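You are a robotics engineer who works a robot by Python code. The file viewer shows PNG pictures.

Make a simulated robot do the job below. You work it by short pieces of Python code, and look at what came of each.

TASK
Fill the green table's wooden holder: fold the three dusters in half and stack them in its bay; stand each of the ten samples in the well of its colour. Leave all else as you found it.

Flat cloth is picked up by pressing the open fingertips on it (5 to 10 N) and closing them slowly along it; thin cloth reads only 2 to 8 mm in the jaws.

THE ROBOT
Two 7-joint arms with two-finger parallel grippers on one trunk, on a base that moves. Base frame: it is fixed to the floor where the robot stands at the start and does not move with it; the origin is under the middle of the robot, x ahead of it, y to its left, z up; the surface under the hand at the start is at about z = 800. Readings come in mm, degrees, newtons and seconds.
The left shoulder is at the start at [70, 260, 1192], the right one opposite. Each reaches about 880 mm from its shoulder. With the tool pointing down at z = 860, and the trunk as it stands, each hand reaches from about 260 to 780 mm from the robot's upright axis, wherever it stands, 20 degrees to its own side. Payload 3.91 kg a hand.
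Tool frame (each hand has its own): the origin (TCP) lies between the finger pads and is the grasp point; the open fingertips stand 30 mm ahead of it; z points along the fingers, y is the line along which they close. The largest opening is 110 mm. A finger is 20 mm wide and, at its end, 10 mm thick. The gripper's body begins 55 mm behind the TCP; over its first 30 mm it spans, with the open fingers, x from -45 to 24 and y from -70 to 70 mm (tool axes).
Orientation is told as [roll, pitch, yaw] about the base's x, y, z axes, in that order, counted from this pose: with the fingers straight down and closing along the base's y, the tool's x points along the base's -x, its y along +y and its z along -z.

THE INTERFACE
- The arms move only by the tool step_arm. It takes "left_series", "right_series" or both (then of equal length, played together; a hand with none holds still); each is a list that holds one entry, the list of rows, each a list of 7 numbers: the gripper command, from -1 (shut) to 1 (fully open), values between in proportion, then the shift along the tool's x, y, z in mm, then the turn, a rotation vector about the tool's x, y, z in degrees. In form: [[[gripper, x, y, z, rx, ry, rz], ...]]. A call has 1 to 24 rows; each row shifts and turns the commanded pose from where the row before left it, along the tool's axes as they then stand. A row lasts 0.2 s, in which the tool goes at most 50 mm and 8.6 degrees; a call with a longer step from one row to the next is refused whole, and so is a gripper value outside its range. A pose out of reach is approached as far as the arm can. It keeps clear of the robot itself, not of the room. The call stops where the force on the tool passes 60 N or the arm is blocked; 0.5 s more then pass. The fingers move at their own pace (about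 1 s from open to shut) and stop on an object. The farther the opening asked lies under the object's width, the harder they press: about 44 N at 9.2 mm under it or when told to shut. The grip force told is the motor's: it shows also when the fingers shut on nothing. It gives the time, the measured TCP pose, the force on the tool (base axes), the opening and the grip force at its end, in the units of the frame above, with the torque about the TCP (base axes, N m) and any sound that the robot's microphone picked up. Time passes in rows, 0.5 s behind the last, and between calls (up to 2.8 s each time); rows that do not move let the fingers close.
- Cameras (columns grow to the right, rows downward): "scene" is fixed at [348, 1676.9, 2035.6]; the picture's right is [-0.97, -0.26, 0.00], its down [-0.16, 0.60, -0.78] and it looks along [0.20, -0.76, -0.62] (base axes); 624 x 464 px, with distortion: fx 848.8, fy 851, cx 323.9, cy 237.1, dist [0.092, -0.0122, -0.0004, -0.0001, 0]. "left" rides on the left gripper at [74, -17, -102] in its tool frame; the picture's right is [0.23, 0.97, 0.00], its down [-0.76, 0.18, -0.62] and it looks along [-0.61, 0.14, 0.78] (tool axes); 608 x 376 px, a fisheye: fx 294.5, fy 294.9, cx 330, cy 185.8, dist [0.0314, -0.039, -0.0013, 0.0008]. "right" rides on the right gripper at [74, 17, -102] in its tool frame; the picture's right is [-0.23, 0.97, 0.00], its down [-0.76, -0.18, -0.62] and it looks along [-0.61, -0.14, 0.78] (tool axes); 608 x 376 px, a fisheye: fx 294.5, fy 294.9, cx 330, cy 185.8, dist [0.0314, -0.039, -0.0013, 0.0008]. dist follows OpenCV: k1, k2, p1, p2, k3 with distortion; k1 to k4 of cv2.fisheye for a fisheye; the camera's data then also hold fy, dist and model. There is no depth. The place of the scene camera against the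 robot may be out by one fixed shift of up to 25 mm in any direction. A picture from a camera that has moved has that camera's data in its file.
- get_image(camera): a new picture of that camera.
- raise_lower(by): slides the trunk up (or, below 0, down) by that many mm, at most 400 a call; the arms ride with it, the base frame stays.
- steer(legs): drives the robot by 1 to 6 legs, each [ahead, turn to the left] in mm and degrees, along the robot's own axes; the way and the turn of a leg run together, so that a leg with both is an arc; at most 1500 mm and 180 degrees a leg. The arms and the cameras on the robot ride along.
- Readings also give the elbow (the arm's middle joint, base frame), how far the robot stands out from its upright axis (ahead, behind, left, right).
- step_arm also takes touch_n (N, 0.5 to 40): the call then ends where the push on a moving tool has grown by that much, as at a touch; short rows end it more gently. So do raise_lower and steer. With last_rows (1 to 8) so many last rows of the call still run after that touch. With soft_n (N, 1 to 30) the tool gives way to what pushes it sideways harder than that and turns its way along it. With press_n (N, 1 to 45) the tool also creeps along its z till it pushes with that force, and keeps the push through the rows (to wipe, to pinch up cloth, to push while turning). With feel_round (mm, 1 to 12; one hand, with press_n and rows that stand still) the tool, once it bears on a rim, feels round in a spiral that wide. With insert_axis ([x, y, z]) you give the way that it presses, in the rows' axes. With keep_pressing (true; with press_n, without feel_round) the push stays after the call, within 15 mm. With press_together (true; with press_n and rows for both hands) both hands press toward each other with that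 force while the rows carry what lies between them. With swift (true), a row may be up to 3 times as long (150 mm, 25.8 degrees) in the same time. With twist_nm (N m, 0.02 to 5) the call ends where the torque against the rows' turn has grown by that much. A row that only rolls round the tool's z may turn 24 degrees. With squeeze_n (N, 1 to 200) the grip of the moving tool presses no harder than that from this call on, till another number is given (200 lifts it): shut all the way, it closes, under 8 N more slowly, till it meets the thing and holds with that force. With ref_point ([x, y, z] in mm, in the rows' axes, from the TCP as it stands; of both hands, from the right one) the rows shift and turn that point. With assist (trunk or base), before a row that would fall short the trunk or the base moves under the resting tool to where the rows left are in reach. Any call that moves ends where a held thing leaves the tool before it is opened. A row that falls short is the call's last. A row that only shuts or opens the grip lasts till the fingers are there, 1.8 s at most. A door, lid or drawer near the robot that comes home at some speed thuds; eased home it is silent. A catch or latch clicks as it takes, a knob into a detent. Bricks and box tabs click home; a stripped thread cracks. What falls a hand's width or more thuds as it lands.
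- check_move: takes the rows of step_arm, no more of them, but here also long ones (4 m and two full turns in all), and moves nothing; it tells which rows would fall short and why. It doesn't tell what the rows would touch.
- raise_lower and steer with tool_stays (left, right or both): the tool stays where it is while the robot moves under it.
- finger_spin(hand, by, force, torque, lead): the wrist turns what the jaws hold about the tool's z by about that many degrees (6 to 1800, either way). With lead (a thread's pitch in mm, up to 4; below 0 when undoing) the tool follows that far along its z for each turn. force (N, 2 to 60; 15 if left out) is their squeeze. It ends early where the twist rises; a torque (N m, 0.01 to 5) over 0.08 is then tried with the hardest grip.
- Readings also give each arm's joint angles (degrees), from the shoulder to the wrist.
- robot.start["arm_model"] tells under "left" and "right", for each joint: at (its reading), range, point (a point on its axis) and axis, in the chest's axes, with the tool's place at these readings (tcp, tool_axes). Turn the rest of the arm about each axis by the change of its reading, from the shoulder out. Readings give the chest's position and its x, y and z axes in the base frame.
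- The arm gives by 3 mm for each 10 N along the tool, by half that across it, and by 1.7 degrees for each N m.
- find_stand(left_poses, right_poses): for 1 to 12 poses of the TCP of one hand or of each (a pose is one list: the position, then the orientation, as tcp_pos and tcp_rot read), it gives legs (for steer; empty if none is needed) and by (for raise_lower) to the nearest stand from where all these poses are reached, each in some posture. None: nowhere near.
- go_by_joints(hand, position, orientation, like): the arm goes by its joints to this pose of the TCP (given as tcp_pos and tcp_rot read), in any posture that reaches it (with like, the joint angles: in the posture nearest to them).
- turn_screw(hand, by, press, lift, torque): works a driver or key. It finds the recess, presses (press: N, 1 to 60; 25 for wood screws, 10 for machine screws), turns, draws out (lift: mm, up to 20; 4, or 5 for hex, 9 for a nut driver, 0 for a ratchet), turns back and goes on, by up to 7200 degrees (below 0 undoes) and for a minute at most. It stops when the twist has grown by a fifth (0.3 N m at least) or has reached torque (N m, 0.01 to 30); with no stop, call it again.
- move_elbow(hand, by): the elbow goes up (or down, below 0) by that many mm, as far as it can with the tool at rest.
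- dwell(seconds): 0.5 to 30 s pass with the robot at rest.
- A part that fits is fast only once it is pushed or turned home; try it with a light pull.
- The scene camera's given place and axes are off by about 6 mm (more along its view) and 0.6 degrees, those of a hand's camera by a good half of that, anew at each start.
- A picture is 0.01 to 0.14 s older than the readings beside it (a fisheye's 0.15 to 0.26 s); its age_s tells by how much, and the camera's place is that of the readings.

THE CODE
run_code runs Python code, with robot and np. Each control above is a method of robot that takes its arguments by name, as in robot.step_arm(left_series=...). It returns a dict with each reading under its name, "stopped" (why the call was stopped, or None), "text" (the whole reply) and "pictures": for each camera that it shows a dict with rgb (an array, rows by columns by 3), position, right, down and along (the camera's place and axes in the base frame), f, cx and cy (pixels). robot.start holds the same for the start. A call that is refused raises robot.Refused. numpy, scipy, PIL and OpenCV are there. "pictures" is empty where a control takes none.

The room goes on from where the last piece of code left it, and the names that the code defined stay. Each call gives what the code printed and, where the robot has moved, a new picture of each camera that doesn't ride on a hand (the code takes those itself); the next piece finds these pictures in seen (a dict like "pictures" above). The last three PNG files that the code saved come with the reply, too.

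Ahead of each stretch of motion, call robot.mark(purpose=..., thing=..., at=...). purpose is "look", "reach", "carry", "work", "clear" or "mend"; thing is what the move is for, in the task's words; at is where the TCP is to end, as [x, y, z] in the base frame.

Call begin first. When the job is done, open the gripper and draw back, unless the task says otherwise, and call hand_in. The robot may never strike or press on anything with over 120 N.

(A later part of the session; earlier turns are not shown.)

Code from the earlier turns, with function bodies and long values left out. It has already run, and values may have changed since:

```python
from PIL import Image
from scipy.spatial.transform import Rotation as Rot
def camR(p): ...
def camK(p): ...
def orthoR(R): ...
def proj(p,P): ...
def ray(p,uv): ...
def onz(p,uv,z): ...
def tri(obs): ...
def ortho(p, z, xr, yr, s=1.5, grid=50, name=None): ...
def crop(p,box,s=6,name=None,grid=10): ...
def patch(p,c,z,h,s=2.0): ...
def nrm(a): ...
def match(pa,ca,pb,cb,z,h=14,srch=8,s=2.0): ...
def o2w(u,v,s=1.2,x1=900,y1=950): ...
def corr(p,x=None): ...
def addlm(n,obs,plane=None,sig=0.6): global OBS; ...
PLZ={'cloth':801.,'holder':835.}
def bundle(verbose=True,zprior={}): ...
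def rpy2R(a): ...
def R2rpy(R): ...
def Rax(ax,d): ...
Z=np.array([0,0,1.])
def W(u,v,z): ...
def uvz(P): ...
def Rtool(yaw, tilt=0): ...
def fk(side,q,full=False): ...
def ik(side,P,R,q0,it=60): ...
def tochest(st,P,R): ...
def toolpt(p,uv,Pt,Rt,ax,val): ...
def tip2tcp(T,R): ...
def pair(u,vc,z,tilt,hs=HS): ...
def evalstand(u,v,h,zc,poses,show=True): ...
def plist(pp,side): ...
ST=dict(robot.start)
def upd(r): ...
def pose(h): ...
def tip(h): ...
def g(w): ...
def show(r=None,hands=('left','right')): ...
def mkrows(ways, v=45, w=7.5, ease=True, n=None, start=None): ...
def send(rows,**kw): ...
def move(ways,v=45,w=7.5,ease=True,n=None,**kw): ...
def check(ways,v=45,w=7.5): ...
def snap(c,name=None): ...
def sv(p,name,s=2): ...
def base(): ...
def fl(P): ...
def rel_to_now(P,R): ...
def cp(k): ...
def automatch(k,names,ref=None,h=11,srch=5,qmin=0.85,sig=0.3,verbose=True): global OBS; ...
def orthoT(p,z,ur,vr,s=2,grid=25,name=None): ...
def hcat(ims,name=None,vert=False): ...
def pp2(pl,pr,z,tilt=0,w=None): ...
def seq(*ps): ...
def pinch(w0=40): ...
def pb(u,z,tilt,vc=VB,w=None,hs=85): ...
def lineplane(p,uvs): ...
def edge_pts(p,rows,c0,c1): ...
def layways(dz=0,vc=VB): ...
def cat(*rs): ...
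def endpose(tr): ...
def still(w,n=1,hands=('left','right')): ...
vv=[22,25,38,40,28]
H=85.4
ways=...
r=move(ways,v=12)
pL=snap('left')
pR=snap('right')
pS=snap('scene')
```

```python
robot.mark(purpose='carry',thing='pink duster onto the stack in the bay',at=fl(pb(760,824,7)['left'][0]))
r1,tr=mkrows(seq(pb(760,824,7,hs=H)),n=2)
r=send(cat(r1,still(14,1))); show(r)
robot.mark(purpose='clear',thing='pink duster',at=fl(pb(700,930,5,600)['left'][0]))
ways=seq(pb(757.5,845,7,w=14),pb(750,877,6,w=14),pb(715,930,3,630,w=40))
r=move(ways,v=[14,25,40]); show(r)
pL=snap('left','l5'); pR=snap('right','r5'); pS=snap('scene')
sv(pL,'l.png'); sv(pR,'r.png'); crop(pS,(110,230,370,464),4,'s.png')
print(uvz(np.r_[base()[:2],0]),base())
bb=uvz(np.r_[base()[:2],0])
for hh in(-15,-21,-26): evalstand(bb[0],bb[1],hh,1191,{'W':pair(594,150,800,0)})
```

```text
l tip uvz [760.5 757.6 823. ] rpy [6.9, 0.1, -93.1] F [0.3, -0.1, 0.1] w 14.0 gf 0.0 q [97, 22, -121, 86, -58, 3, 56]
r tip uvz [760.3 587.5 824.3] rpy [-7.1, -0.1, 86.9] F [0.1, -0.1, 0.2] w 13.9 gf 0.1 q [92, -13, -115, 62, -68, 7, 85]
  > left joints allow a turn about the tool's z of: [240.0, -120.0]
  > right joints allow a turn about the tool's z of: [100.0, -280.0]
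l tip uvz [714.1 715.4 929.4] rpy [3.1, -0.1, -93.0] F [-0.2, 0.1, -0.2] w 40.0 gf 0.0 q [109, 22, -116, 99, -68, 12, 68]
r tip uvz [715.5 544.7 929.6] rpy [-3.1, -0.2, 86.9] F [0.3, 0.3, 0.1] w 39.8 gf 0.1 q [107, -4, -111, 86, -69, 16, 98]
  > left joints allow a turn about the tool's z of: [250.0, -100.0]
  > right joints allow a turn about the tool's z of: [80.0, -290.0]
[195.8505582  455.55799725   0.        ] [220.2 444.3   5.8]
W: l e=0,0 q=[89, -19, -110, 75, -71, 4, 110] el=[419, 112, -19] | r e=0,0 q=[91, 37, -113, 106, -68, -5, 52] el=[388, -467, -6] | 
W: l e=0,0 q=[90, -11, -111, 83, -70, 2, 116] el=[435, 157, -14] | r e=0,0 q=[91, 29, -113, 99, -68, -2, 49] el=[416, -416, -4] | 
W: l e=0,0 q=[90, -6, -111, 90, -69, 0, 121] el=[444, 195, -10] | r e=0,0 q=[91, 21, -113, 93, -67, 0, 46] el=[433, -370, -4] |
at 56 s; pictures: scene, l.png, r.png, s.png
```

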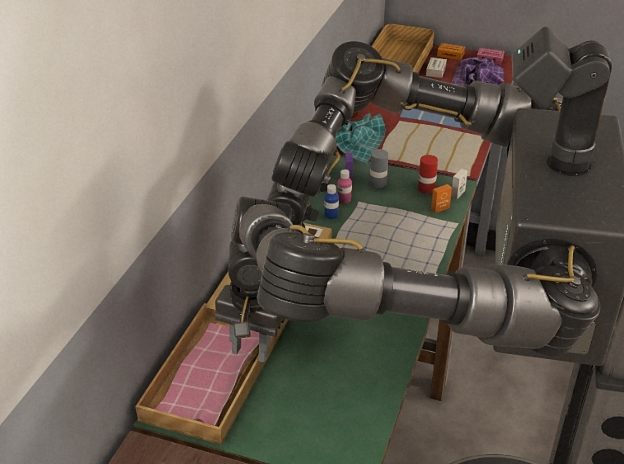

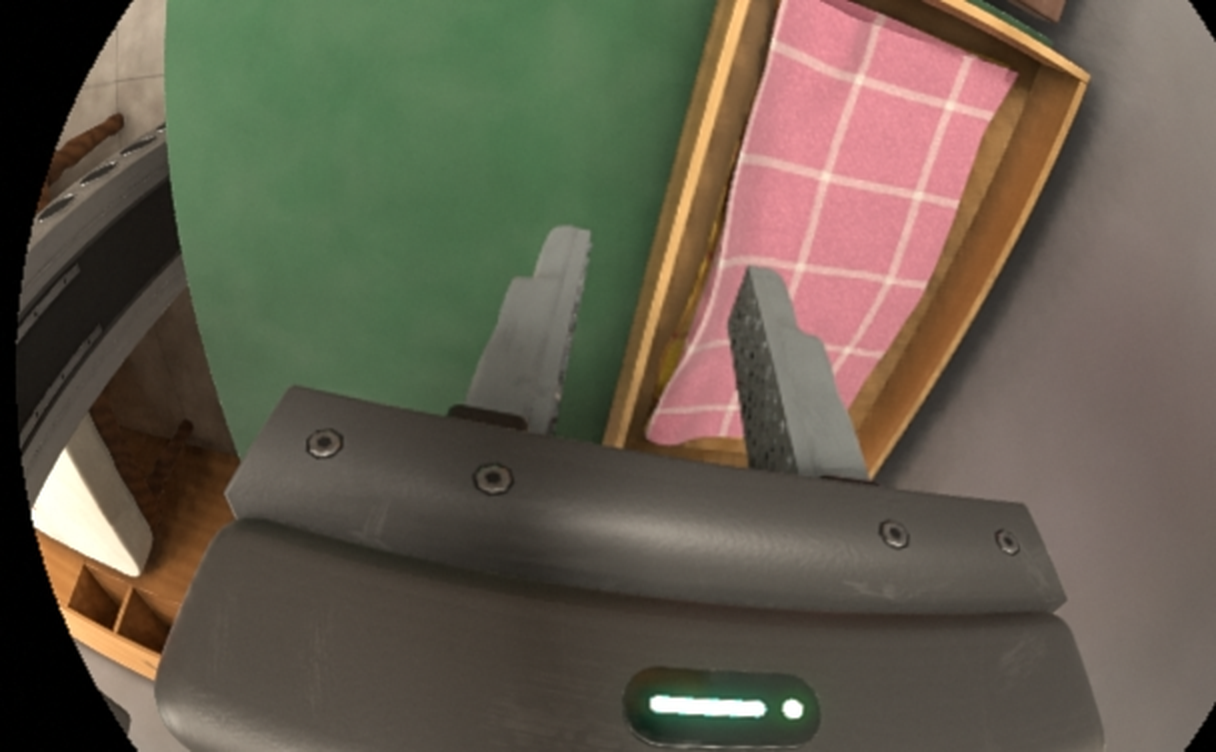

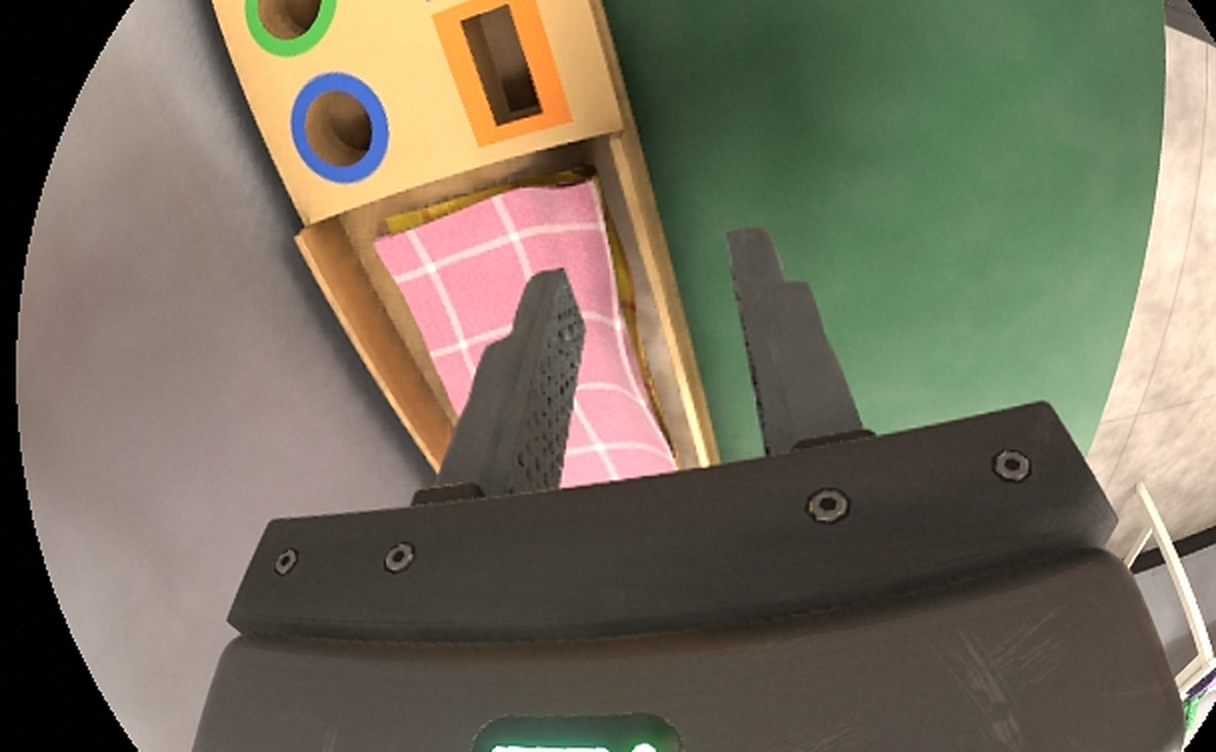

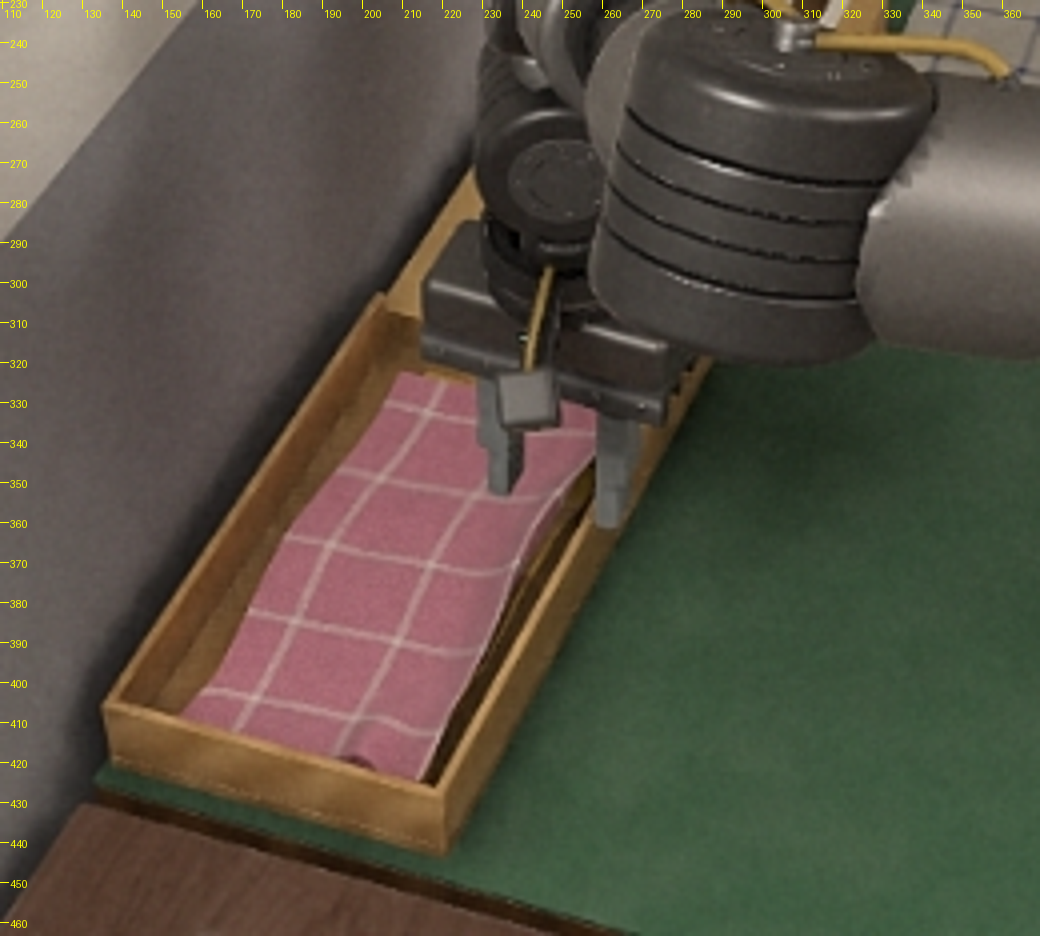

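```python
def heights(pa,pb_,us,vs,zs=np.arange(803,840,1.),h=13):
    for u in us:
        row=[]
        for v in vs:
            sc=[]
            for z in zs:
                a=nrm(patch(pa,W(u,v,z),z,h,1.5)[0]).mean(2); b_=nrm(patch(pb_,W(u,v,z),z,h,1.5)[0]).mean(2)
                sc.append(np.corrcoef(a.ravel(),b_.ravel())[0,1])
            i=int(np.argmax(sc)); row.append(f'{zs[i]:.0f}({sc[i]:.2f})')
        print(u,row)
heights(corr(pS),corr(pL),[855,830,805,780],[770,720,670,620,575])
hcat([orthoT(corr(pS),814,(720,910),(510,830),2.3),orthoT(corr(pL),814,(720,910),(510,830),2.3)],'o1.png')
robot.mark(purpose='reach',thing='white duster',at=fl(pb(594,800,0,150)['left'][0]))
r=upd(robot.steer(legs=[[0,-31]])); show(r); print(base())
pL=snap('left','l6'); pR=snap('right','r6')
sv(pL,'l.png'); sv(pR,'r.png')
```

```text
855 ['812(0.86)', '812(0.89)', '813(0.90)', '839(0.76)', '839(0.56)']
830 ['811(0.96)', '811(0.96)', '812(0.96)', '816(0.52)', '826(0.67)']
805 ['811(0.91)', '811(0.95)', '811(0.82)', '839(0.78)', '839(0.54)']
780 ['815(0.88)', '812(0.92)', '839(0.58)', '829(0.57)', '804(0.89)']
l tip uvz [772.5 408.  929.6] rpy [3.1, -0.1, -124.4] F [0.0, -0.4, -0.1] w 40.0 gf 0.2 q [109, 22, -116, 99, -68, 12, 68]
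r tip uvz [684.5 261.3 929.4] rpy [-3.1, -0.1, 55.6] F [0.0, 0.0, 0.1] w 39.8 gf 0.1 q [107, -4, -111, 86, -69, 16, 98]
[218.4 443.3 -26. ]
at 58 s; pictures: scene, o1.png, l.png, r.png
```

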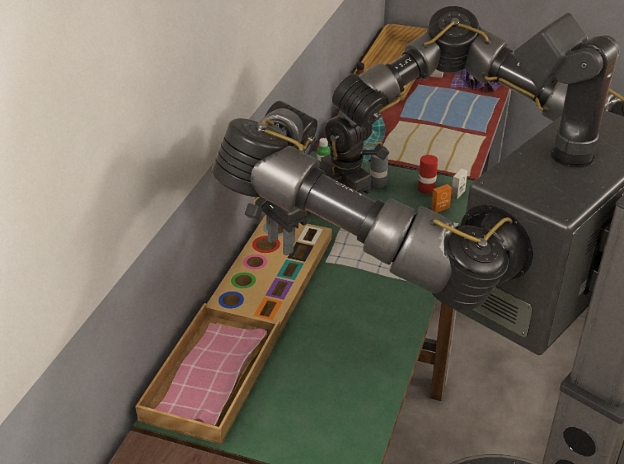

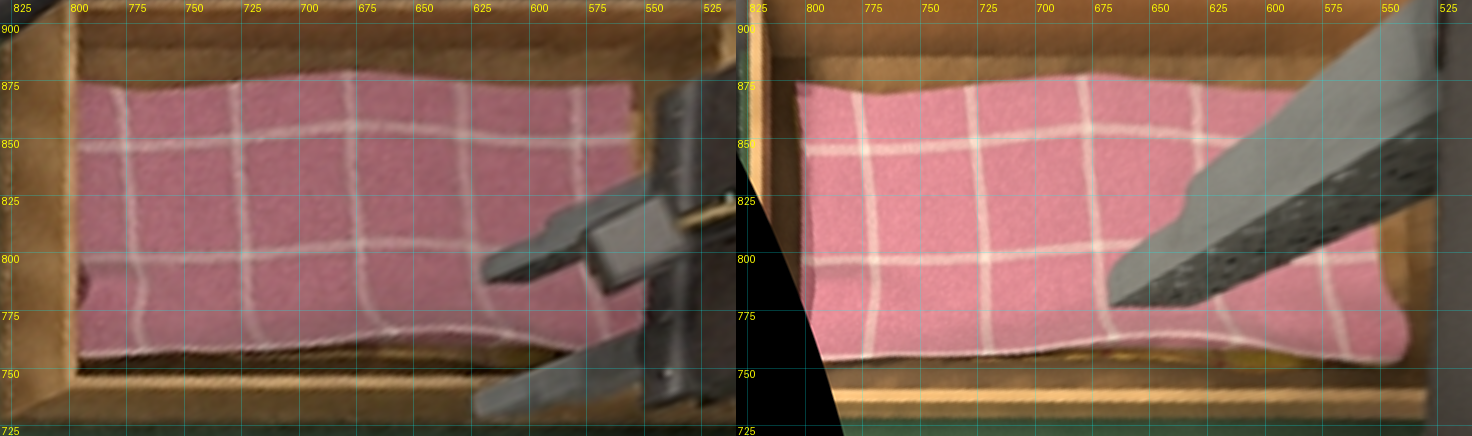

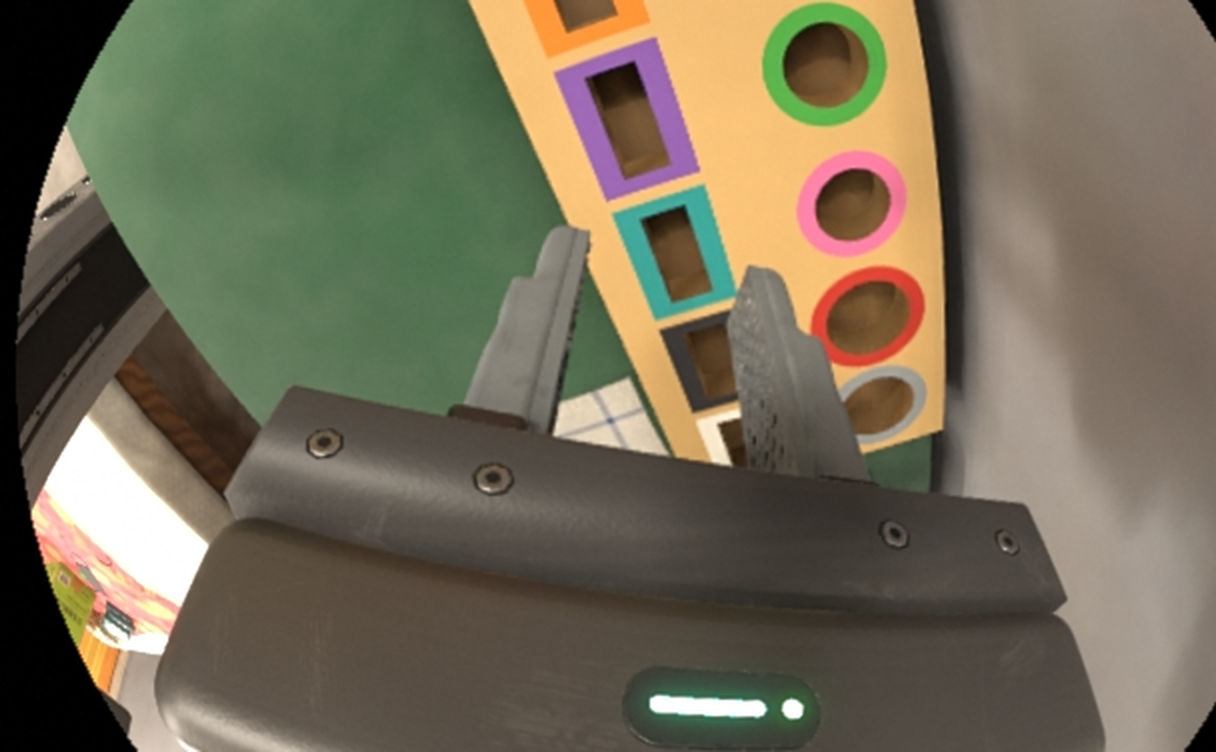

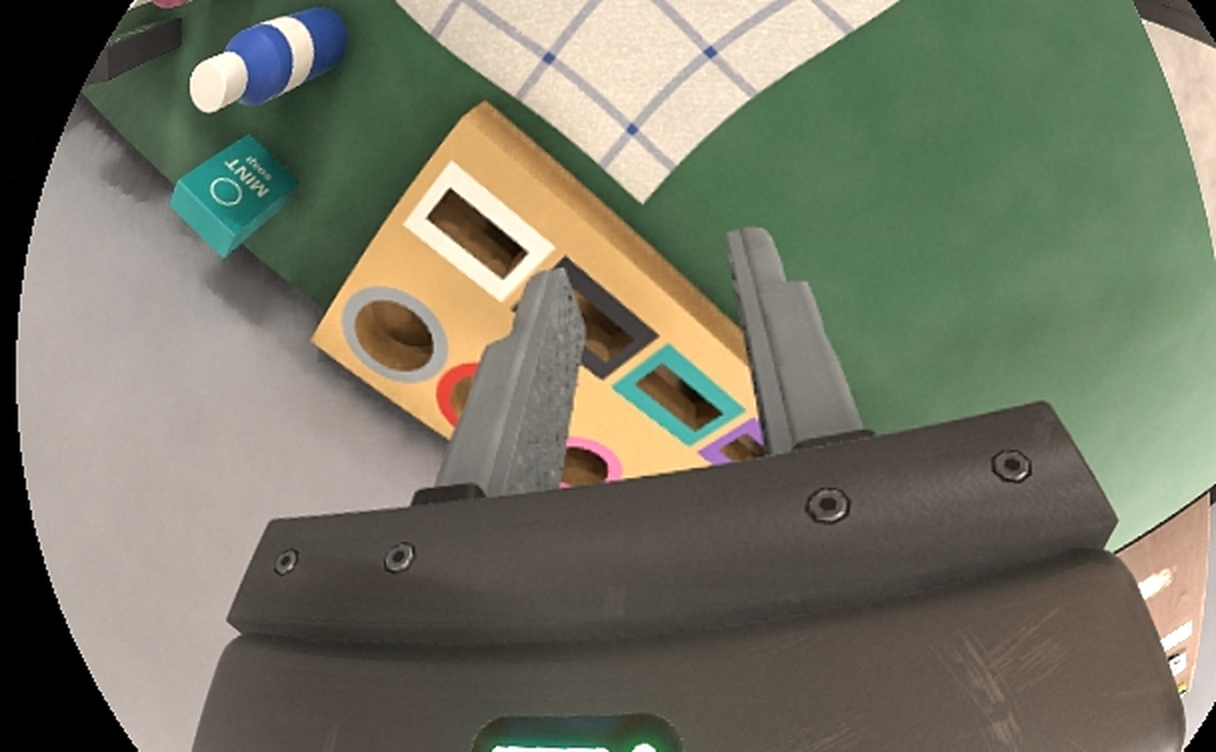

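```python
pl,pr=(596.3,235),(591,65)
ways=seq(pp2((606,243),(596,73),875),pp2(pl,pr,832),pp2(pl,pr,802.5))
check(ways,v=[45,35,18])
r=move(ways,v=[45,35,18]); show(r)
if not r['stopped']:
    r=pinch(); show(r)
pL=snap('left','l7'); pR=snap('right','r7')
sv(pL,'l.png'); sv(pR,'r.png')
```

```text
12 rows; every row is in reach
l tip uvz [596.5 235.3 802.6] rpy [0.2, 0.1, -93.2] F [-0.1, -0.3, 0.1] w 40.0 gf 0.0 q [92, -10, -115, 86, -65, 4, 120]
r tip uvz [591.2  66.2 803.5] rpy [-0.1, 0.1, 86.6] F [0.0, 0.0, 0.1] w 39.8 gf 0.0 q [98, 23, -126, 100, -57, 2, 53]
  > left joints allow a turn about the tool's z of: [190.0, -60.0]
  > right joints allow a turn about the tool's z of: [120.0, -230.0]
l tip uvz [595.5 235.2 800.9] rpy [0.1, -0.3, -93.1] F [-0.5, -1.0, 6.7] w 2.2 gf 21.7 q [92, -10, -114, 86, -65, 3, 120]
r tip uvz [591.   66.7 801.6] rpy [-0.4, 0.1, 86.7] F [-1.9, 1.7, 8.8] w 2.2 gf 43.9 q [98, 23, -126, 100, -57, 2, 52]
  > left joints allow a turn about the tool's z of: [310.0, -60.0]
  > right joints allow a turn about the tool's z of: [120.0, -230.0]
at 70 s; pictures: scene, l.png, r.png
```

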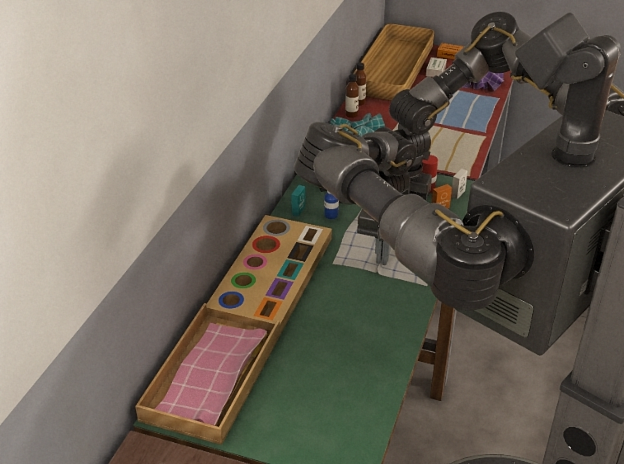

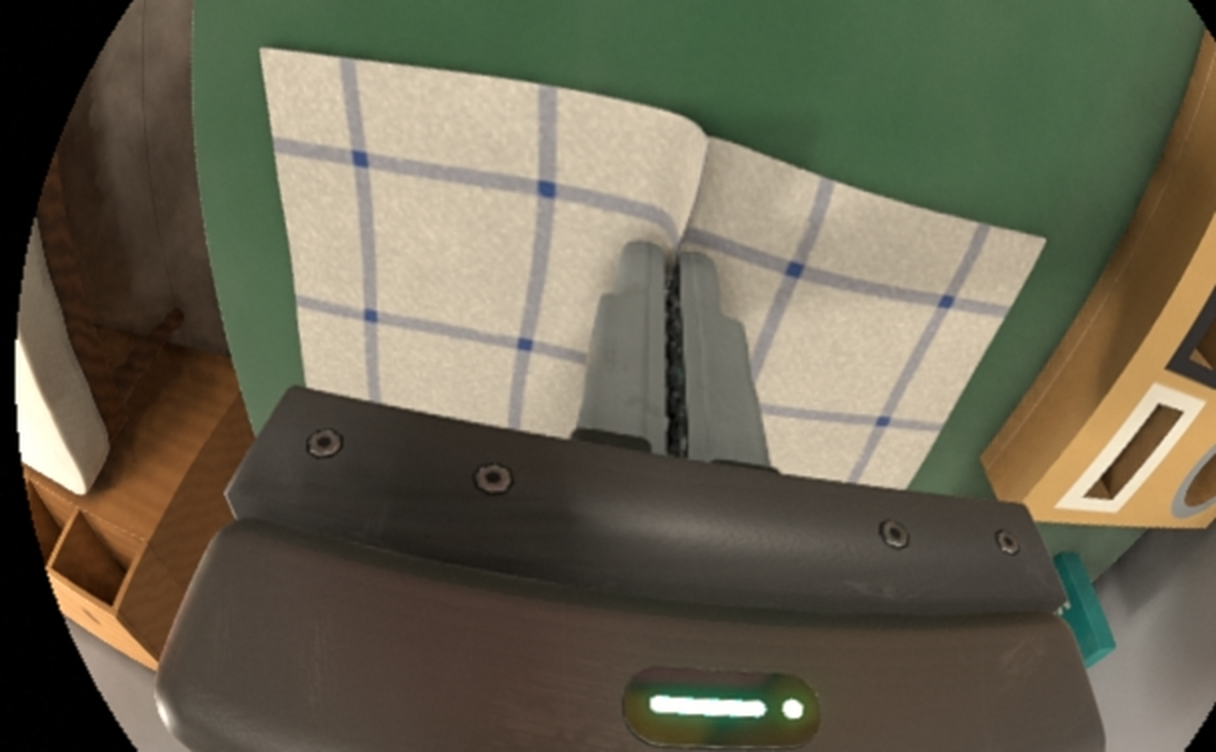

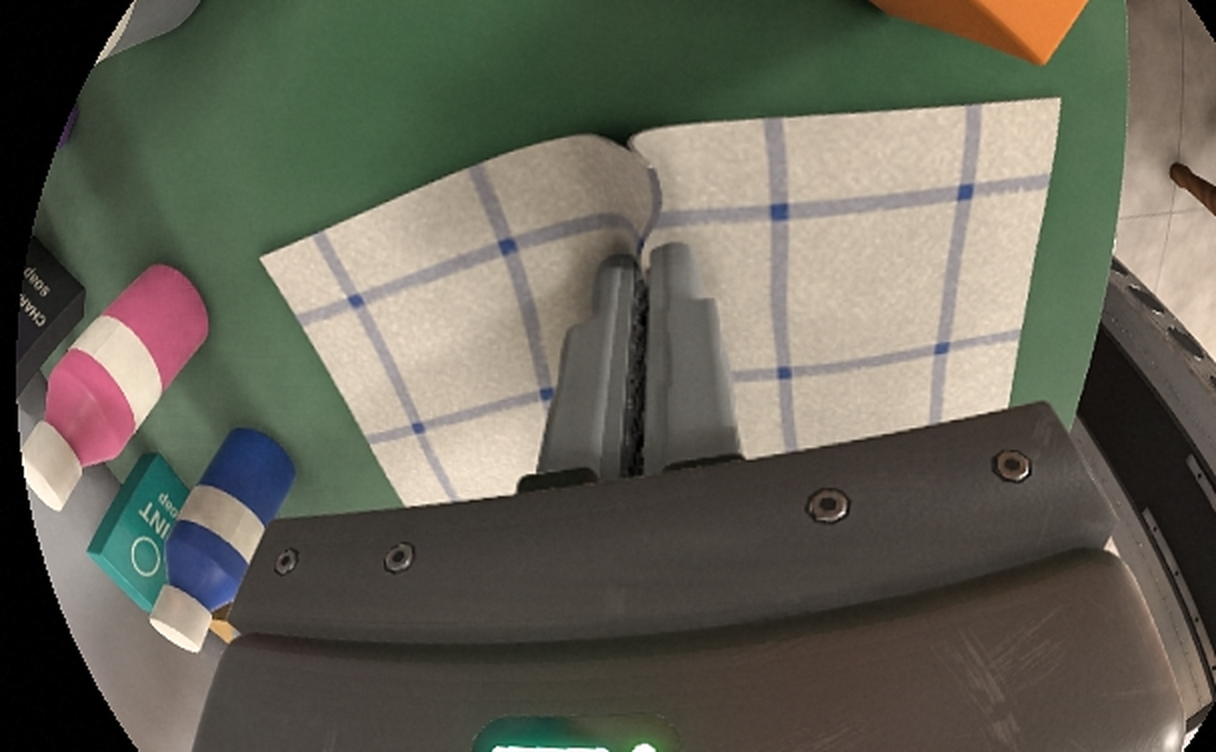

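```python
H=84.5
def pre_turn(pp,deg):
    c=np.r_[base()[:2],0]; Rz=Rax(Z,-deg)
    return {h:(c+Rz@(a[0]-c),Rz@a[1],a[2]) for h,a in pp.items()}
robot.mark(purpose='work',thing='white duster: fold in half',at=fl(pb(600,930,0,155)['left'][0]))
tgt=pre_turn(pb(690,980,8,645,hs=H),32)
mid=pre_turn(pb(690,980,4,645,hs=H),32)
ways=seq(pp2((595.5,235.2),(591,66.5),860),pp2((597,238),(592,69),935),tgt)
rows,tr=mkrows(ways,v=[22,25,30],w=5)
print([round(float(np.linalg.norm((a+30*ra[:,2])-(b_+30*rb[:,2]))),1) for a,ra,b_,rb in zip(*tr['left'],*tr['right'])])
# keep the hands' spacing constant along the way
def rigid(tr,sp):
    L,Rr=tr['left'],tr['right']; out={'left':[], 'right':[]}; PP={'left':[],'right':[]}
    for i,(a,ra,b_,rb) in enumerate(zip(*L,*Rr)):
        ta,tb=a+30*ra[:,2],b_+30*rb[:,2]; d=ta-tb; n=np.linalg.norm(d); e=(sp-n)/2*d/n*(i>0)
        PP['left'].append(a+e); PP['right'].append(b_-e)
    for h in out:
        Pi,Ri=PP[h],tr[h][1]
        for i in range(len(Pi)-1):
            out[h].append([-1.]+[float(x) for x in np.r_[Ri[i].T@(Pi[i+1]-Pi[i]),np.degrees(Rot.from_matrix(Ri[i].T@Ri[i+1]).as_rotvec())]])
    return out
rows=rigid(tr,2*H)
print(robot.check_move(left_series=[rows['left']],right_series=[rows['right']])['text'])
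r=send(rows); show(r)
pL=snap('left','l8'); pR=snap('right','r8')
hcat([Image.fromarray(p['rgb']) for p in(pL,pR)],'lr0.png')
if not r['stopped'] and min(ST['left_gripper_width'],ST['right_gripper_width'])>1:
    robot.mark(purpose='carry',thing='white duster onto the stack in the bay',at=fl(pb(761,827,8)['left'][0]))
    r=upd(robot.steer(legs=[[0,32]])); show(r); print(base())
    rows,tr=mkrows(seq(pb(770,980,17,667,hs=H),pb(838,968,27,670.5,hs=H)),v=25); r=send(rigid(tr,2*H)); show(r)
    pL=snap('left'); pR=snap('right'); pS=snap('scene')
    hcat([Image.fromarray(p['rgb']) for p in(pL,pR)],'lr.png'); crop(pS,(110,280,300,464),5,'s.png')
```

```text
[168.6, 168.6, 168.7, 168.8, 168.8, 168.9, 169.0, 169.1, 168.5, 167.4, 166.0, 164.7, 163.7, 163.5, 164.5, 167.1, 169.0]
every row is in reach
l tip uvz [761.3 424.5 978. ] rpy [7.8, 0.3, -125.0] F [-0.5, -0.7, 0.1] w 2.2 gf 21.5 q [118, 25, -117, 109, -66, 11, 73]
r tip uvz [672.4 281.3 976.8] rpy [-7.7, 0.1, 54.9] F [0.4, 0.1, 0.4] w 2.0 gf 43.9 q [114, -6, -110, 92, -69, 16, 107]
  > left joints allow a turn about the tool's z of: [250.0, -100.0]
  > right joints allow a turn about the tool's z of: [70.0, -230.0]
l tip uvz [693.3 728.1 977.6] rpy [7.8, 0.4, -92.9] F [0.1, -0.7, -0.1] w 2.2 gf 22.1 q [117, 25, -117, 109, -66, 11, 73]
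r tip uvz [694.1 559.4 976.5] rpy [-7.5, 0.0, 87.4] F [0.1, 0.3, -0.2] w 2.0 gf 43.8 q [114, -5, -110, 93, -69, 16, 106]
[223.5 445.4   6. ]
l tip uvz [838.1 755.  968.1] rpy [27.0, 0.2, -93.2] F [-0.1, -0.7, 0.0] w 2.2 gf 22.2 q [111, 24, -120, 90, -54, -4, 58]
r tip uvz [837.6 585.9 968.4] rpy [-27.0, 0.1, 86.7] F [0.1, 0.4, 0.6] w 2.0 gf 44.0 q [112, -13, -122, 70, -64, 5, 94]
  > left joints allow a turn about the tool's z of: [240.0, -120.0]
  > right joints allow a turn about the tool's z of: [90.0, -100.0]
at 78 s; pictures: scene, lr0.png, lr.png, s.png
```

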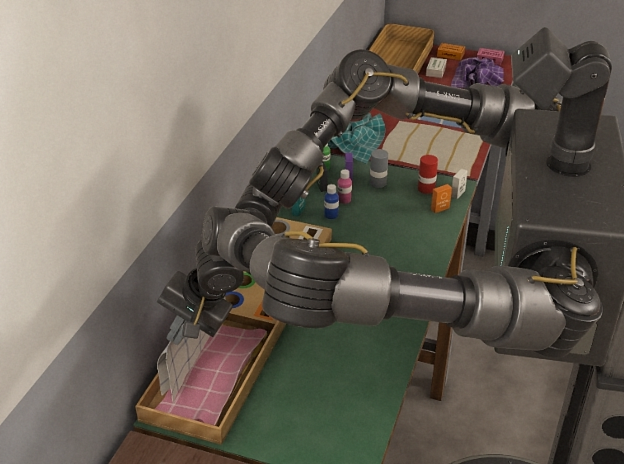

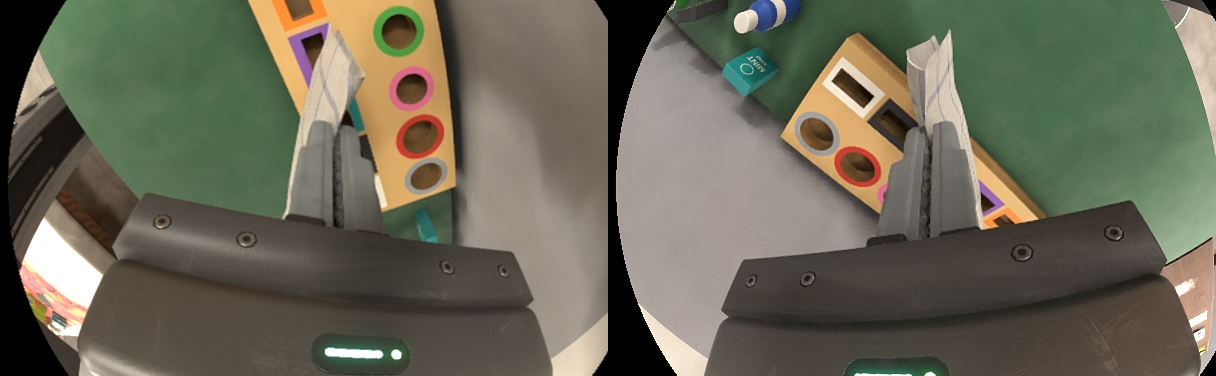

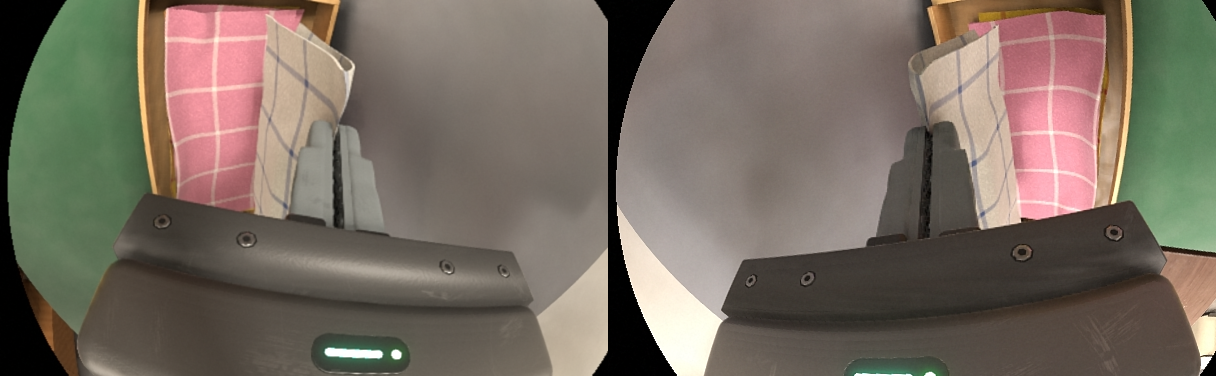

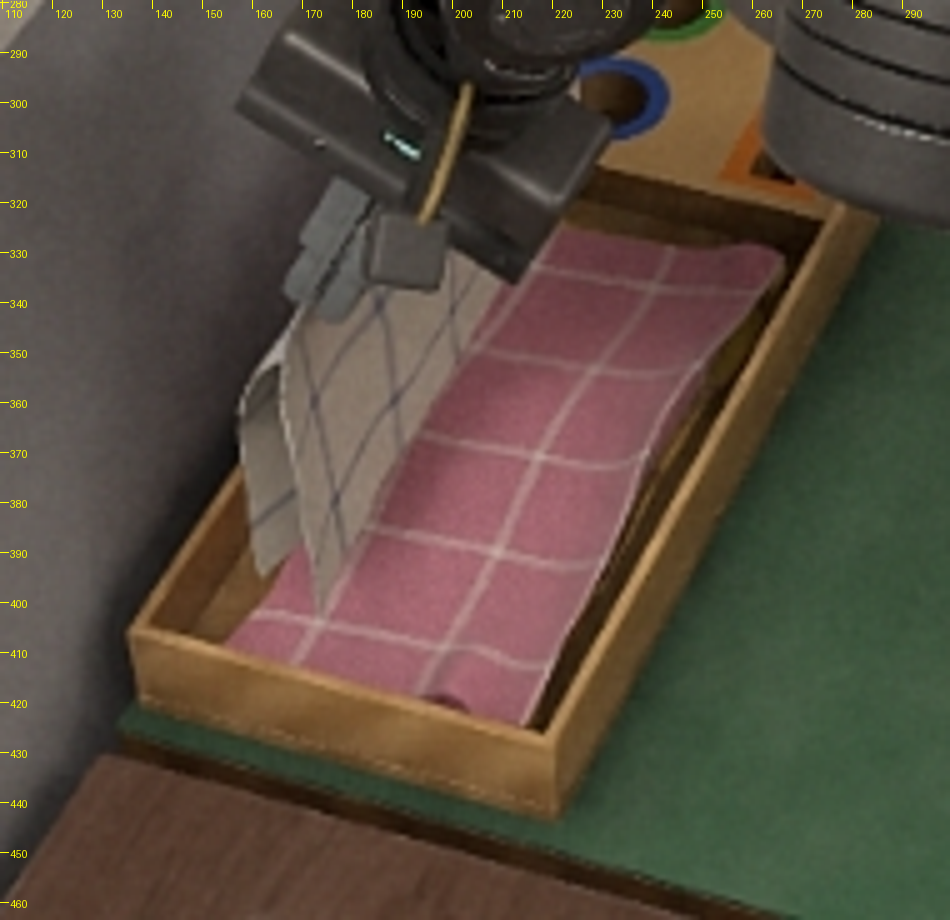

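```python
robot.mark(purpose='carry',thing='white duster onto the stack in the bay',at=fl(pb(759,828,8)['left'][0]))
ways=seq(*[pb(*a,vc=670.5,hs=H) for a in [(860,947,28),(880,936,28),(866,923,27),(838,898,25),(806,864,20),(779,838,14),(759,828,8)]])
r=move(ways,v=12); show(r)
pL=snap('left'); pR=snap('right'); pS=snap('scene')
sv(pL,'l.png'); sv(pR,'r.png')
```

```text
l tip uvz [759.3 754.6 827.9] rpy [8.0, -0.1, -93.2] F [0.2, -0.4, -0.1] w 2.2 gf 22.0 q [99, 21, -123, 87, -56, 3, 57]
r tip uvz [759.3 586.3 828.1] rpy [-8.2, -0.3, 87.0] F [0.3, 0.3, 0.3] w 2.0 gf 44.4 q [93, -12, -115, 65, -67, 5, 88]
  > left joints allow a turn about the tool's z of: [240.0, -120.0]
  > right joints allow a turn about the tool's z of: [90.0, -280.0]
at 82 s; pictures: scene, l.png, r.png
```

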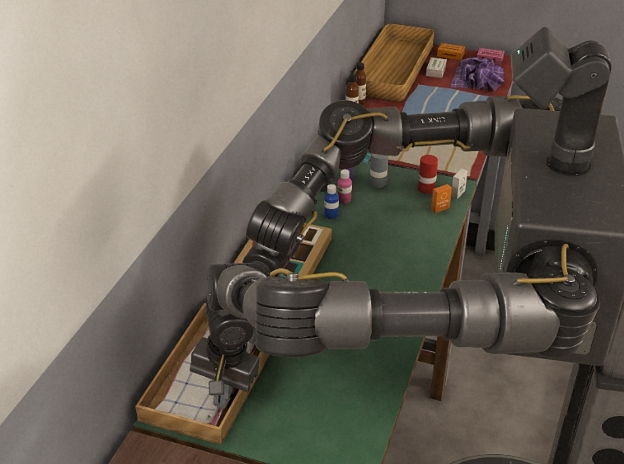

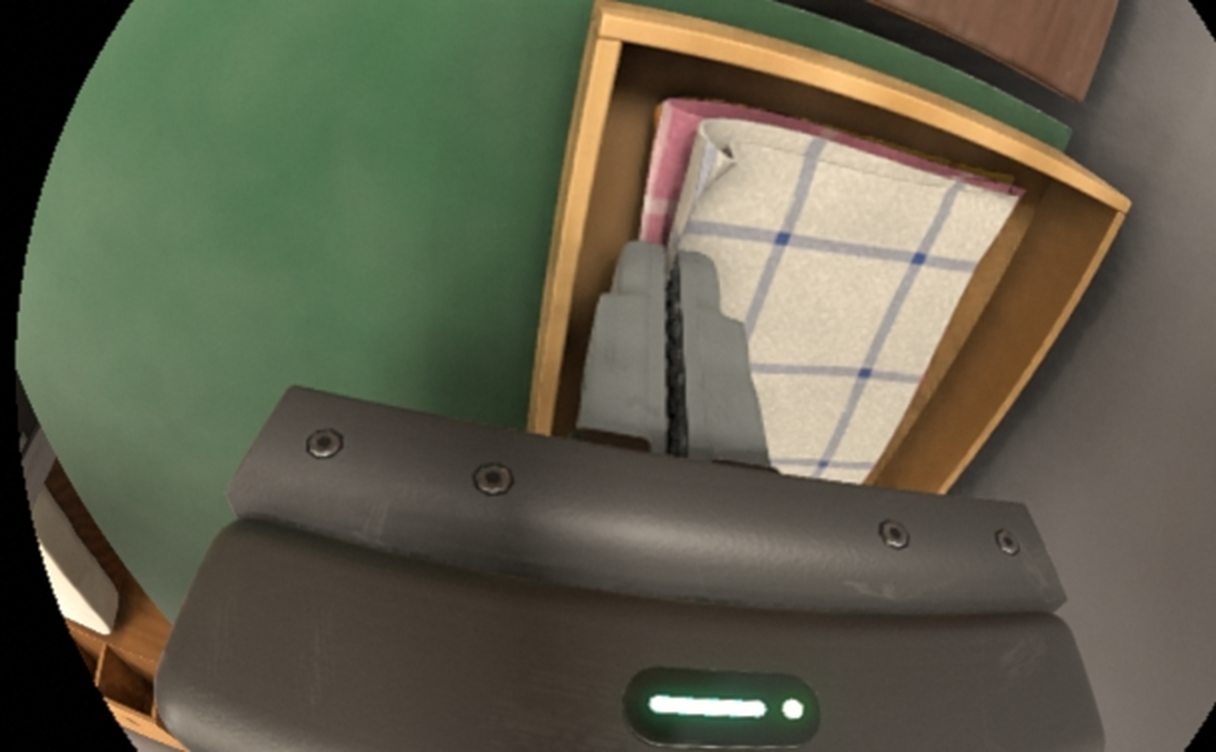

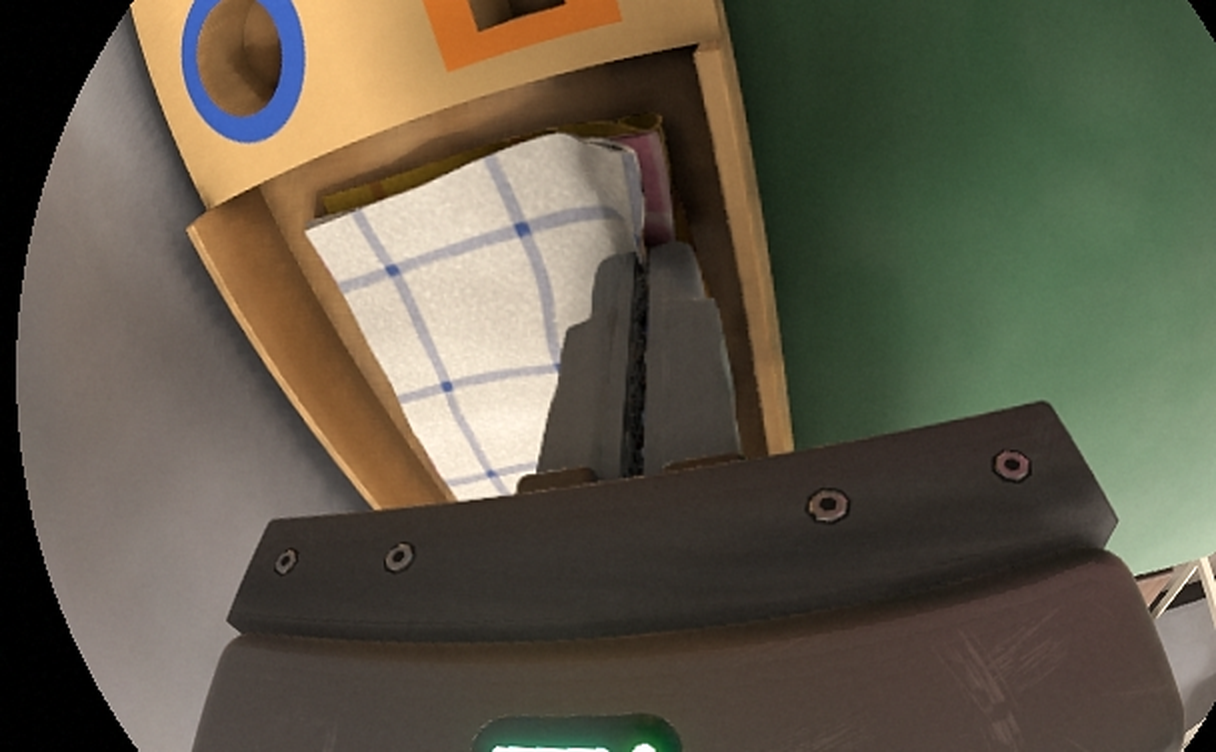

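```python
zh=PLZ['holder']
ims=[orthoT(cp(k),zh,(730,900),(185,535),2.1,grid=25) for k in ['l6','r6','l8','r8','r4','r5']]
hcat([hcat(ims[0:2]),hcat(ims[2:4]),hcat(ims[4:6])],'o1.png',True)
```

```text
at 82 s; pictures: o1.png
```

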